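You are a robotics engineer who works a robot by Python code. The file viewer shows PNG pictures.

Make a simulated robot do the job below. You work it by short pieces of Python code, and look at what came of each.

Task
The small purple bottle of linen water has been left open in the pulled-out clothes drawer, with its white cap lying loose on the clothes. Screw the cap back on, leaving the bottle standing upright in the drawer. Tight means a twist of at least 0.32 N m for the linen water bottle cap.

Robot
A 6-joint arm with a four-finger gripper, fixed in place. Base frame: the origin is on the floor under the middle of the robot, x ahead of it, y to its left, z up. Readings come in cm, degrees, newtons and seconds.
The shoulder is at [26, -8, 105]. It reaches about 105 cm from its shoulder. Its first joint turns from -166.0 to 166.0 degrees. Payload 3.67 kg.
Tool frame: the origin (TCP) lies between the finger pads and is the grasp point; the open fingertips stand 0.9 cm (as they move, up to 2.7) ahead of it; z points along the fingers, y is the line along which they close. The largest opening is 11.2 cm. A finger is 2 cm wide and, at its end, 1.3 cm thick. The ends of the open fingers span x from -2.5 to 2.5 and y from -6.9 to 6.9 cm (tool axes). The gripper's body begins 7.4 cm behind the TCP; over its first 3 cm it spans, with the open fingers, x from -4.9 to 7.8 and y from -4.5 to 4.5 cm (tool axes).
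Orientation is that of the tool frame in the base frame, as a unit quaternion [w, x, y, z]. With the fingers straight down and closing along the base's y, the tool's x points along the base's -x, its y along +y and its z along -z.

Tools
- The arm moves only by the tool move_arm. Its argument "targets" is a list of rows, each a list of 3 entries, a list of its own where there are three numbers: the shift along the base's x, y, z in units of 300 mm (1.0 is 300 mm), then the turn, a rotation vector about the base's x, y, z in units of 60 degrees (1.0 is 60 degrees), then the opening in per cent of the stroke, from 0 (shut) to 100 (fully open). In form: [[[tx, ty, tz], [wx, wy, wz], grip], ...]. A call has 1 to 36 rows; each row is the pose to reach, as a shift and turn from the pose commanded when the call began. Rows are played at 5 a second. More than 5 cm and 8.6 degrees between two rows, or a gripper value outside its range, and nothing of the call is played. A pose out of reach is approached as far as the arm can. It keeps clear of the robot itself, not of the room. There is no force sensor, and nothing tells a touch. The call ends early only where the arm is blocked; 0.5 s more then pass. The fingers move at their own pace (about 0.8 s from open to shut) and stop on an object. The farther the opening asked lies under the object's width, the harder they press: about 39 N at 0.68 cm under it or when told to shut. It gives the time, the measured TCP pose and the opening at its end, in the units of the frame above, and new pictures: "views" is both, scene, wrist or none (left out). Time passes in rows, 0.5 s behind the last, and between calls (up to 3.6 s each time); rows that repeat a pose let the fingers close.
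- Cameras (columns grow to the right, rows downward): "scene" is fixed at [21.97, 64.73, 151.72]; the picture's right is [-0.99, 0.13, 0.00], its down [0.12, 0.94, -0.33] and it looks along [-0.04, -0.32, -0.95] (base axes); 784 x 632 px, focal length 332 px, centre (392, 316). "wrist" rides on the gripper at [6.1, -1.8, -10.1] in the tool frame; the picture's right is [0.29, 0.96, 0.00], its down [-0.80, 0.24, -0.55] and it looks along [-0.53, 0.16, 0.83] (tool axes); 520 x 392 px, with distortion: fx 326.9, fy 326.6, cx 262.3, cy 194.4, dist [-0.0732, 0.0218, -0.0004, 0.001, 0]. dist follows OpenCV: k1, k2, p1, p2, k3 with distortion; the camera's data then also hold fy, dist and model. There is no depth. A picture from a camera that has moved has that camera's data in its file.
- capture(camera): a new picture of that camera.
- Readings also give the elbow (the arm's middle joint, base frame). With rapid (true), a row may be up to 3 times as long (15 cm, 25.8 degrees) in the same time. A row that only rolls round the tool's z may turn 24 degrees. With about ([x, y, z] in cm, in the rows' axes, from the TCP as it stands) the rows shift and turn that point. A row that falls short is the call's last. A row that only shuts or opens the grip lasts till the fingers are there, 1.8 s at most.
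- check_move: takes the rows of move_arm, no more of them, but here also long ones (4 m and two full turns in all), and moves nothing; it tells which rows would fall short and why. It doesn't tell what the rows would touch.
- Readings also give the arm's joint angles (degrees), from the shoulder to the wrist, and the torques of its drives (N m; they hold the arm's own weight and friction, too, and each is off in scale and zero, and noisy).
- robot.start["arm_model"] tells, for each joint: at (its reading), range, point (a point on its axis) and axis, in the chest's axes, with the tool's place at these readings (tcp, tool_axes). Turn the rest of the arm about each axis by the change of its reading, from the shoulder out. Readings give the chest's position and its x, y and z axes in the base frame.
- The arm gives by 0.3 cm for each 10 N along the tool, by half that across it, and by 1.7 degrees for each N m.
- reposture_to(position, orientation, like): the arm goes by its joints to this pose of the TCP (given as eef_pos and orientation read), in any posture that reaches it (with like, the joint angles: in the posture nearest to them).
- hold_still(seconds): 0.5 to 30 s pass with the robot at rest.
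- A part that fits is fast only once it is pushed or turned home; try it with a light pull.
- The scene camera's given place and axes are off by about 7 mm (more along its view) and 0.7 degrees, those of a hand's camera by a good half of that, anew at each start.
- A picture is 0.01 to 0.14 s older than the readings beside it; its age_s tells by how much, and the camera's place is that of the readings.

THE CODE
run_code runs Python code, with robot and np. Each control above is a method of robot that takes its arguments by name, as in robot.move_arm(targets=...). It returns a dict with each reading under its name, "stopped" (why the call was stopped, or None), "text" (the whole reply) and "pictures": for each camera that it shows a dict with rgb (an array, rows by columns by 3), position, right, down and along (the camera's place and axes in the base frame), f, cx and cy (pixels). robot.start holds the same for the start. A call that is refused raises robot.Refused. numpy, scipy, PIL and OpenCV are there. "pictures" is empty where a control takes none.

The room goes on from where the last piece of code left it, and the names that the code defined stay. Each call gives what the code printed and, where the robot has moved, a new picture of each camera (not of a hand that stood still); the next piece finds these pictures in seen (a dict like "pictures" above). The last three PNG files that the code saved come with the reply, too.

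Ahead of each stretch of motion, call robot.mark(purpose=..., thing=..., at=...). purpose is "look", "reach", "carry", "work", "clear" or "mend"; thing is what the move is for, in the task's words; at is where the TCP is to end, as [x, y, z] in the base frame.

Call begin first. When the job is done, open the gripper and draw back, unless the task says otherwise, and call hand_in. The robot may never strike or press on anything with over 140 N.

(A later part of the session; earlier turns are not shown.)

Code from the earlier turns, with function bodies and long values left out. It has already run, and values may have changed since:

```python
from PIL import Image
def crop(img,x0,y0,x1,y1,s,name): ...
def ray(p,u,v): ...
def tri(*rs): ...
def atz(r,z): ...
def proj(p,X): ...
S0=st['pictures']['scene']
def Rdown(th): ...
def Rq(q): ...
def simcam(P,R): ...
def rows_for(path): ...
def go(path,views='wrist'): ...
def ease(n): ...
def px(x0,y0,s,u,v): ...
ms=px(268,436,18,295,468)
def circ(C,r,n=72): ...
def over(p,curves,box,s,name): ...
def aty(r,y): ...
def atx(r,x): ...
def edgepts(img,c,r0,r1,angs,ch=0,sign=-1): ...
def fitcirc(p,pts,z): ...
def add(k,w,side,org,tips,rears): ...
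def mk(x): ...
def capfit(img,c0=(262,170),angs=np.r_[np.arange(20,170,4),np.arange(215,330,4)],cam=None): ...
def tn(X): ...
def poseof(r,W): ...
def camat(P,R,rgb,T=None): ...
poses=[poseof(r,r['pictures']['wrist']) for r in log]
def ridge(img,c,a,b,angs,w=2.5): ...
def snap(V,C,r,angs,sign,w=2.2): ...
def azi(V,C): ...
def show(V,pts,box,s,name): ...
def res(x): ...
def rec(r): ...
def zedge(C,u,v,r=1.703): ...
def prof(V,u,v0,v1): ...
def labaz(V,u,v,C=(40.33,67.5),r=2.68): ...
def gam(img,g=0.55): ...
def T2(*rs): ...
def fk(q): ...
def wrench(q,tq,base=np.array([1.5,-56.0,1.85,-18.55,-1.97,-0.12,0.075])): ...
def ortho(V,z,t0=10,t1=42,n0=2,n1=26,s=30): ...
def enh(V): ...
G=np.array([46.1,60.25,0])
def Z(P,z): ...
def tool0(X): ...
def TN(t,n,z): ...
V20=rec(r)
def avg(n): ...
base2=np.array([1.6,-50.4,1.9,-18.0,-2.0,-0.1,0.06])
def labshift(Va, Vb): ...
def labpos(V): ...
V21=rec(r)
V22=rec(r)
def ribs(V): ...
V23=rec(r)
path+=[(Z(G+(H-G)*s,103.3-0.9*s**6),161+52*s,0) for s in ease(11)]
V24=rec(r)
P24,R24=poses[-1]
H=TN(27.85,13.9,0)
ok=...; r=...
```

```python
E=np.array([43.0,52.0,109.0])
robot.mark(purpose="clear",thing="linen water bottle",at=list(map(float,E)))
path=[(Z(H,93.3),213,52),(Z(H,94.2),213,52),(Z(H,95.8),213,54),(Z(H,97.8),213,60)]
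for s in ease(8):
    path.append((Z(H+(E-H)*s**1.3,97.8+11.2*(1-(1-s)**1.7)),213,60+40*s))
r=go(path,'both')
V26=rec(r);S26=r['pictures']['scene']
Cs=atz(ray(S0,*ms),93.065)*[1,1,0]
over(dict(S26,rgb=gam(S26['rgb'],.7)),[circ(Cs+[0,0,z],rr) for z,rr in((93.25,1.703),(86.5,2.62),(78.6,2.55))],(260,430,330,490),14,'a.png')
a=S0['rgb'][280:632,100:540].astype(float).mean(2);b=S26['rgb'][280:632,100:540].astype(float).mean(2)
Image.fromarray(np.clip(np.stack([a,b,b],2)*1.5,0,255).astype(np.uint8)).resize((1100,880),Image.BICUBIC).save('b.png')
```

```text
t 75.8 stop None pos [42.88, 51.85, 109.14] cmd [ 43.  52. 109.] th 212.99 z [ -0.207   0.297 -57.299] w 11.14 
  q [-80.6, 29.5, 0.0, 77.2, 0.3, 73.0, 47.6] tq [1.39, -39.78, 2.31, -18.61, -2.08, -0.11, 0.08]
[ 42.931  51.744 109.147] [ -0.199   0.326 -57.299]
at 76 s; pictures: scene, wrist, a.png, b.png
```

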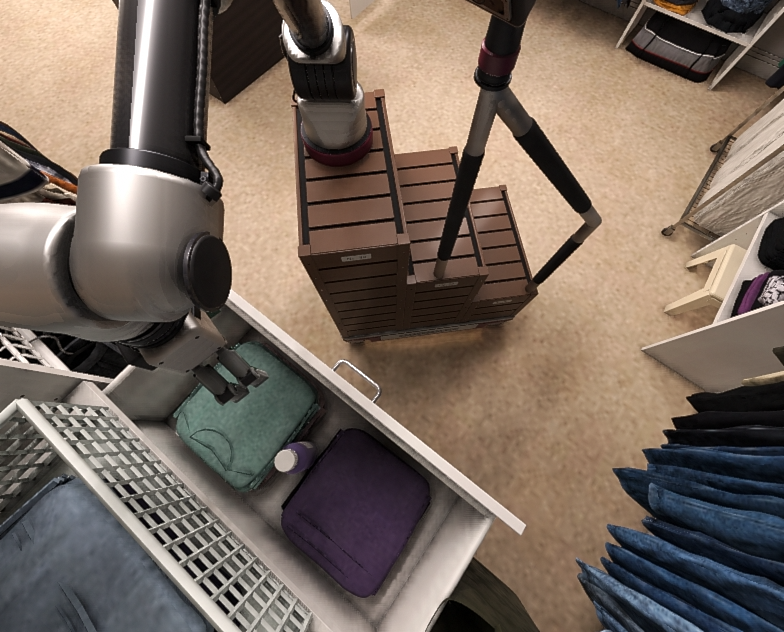

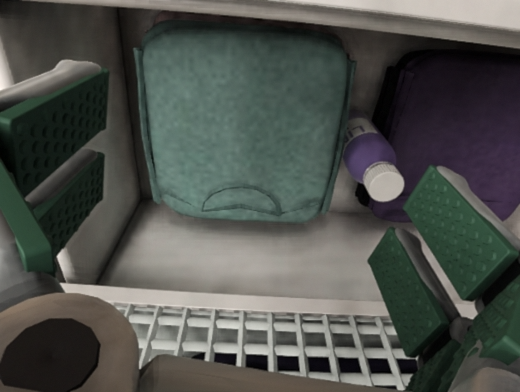

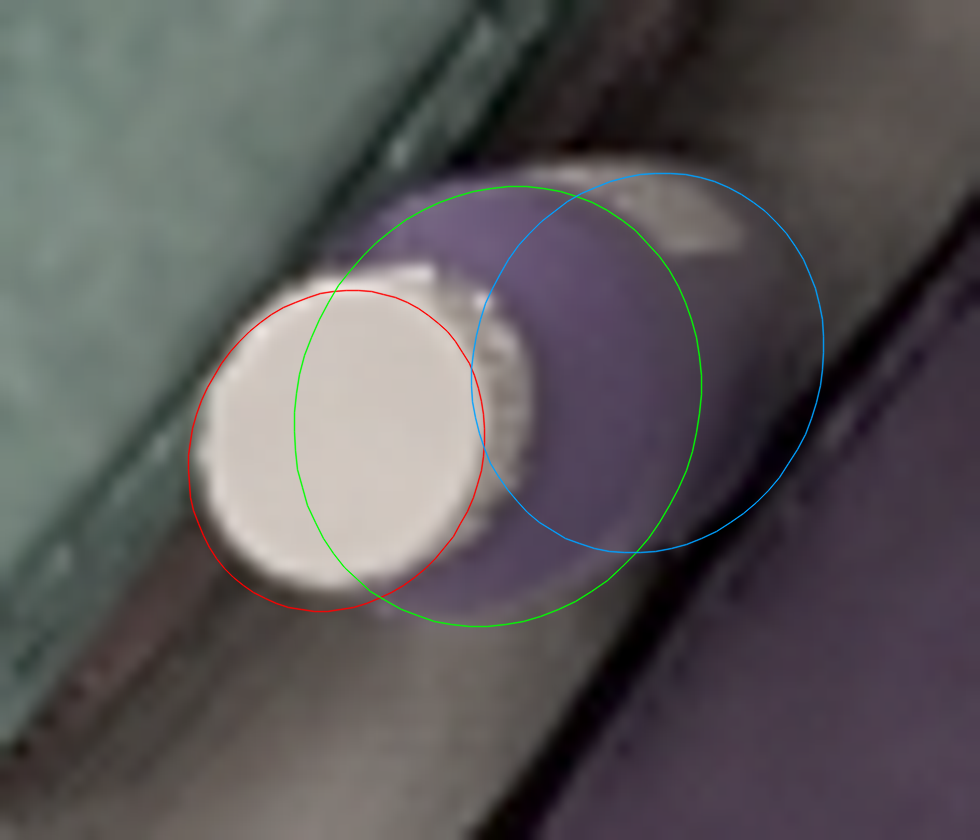

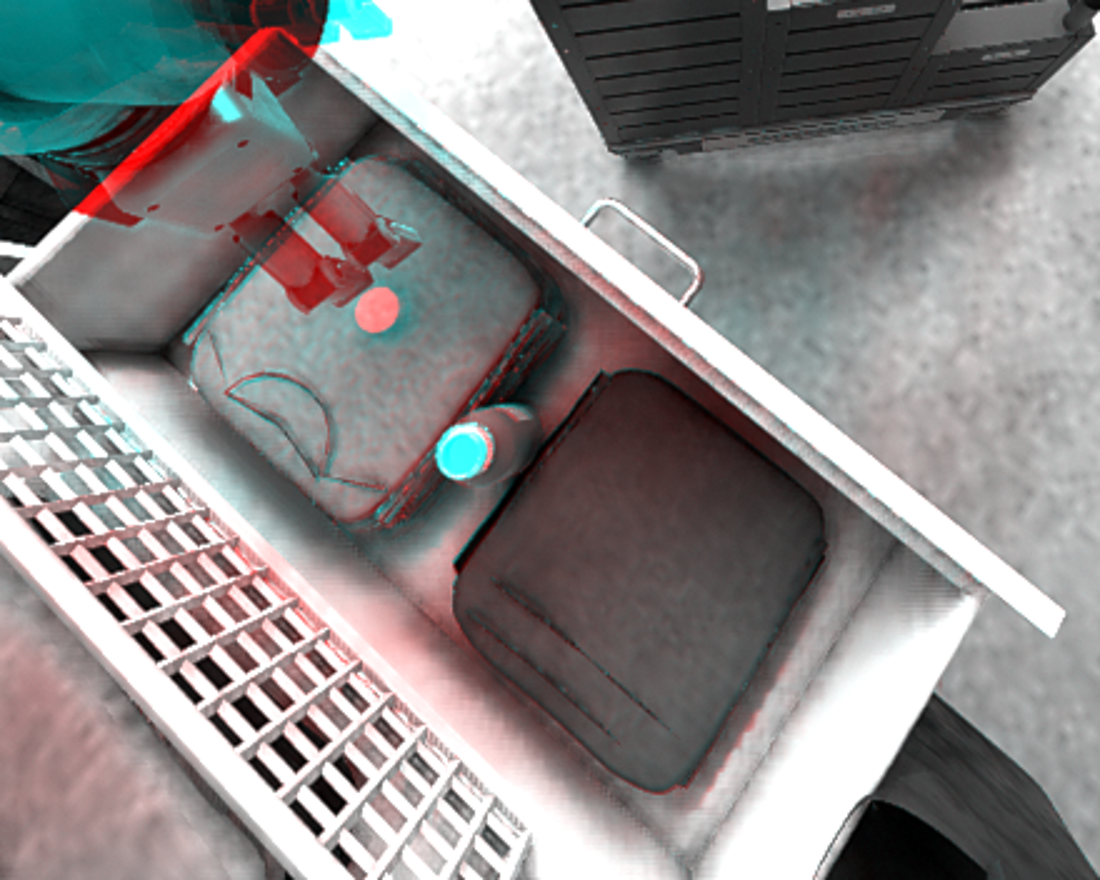

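Request:
hand_in()

```text
Handed in.
```

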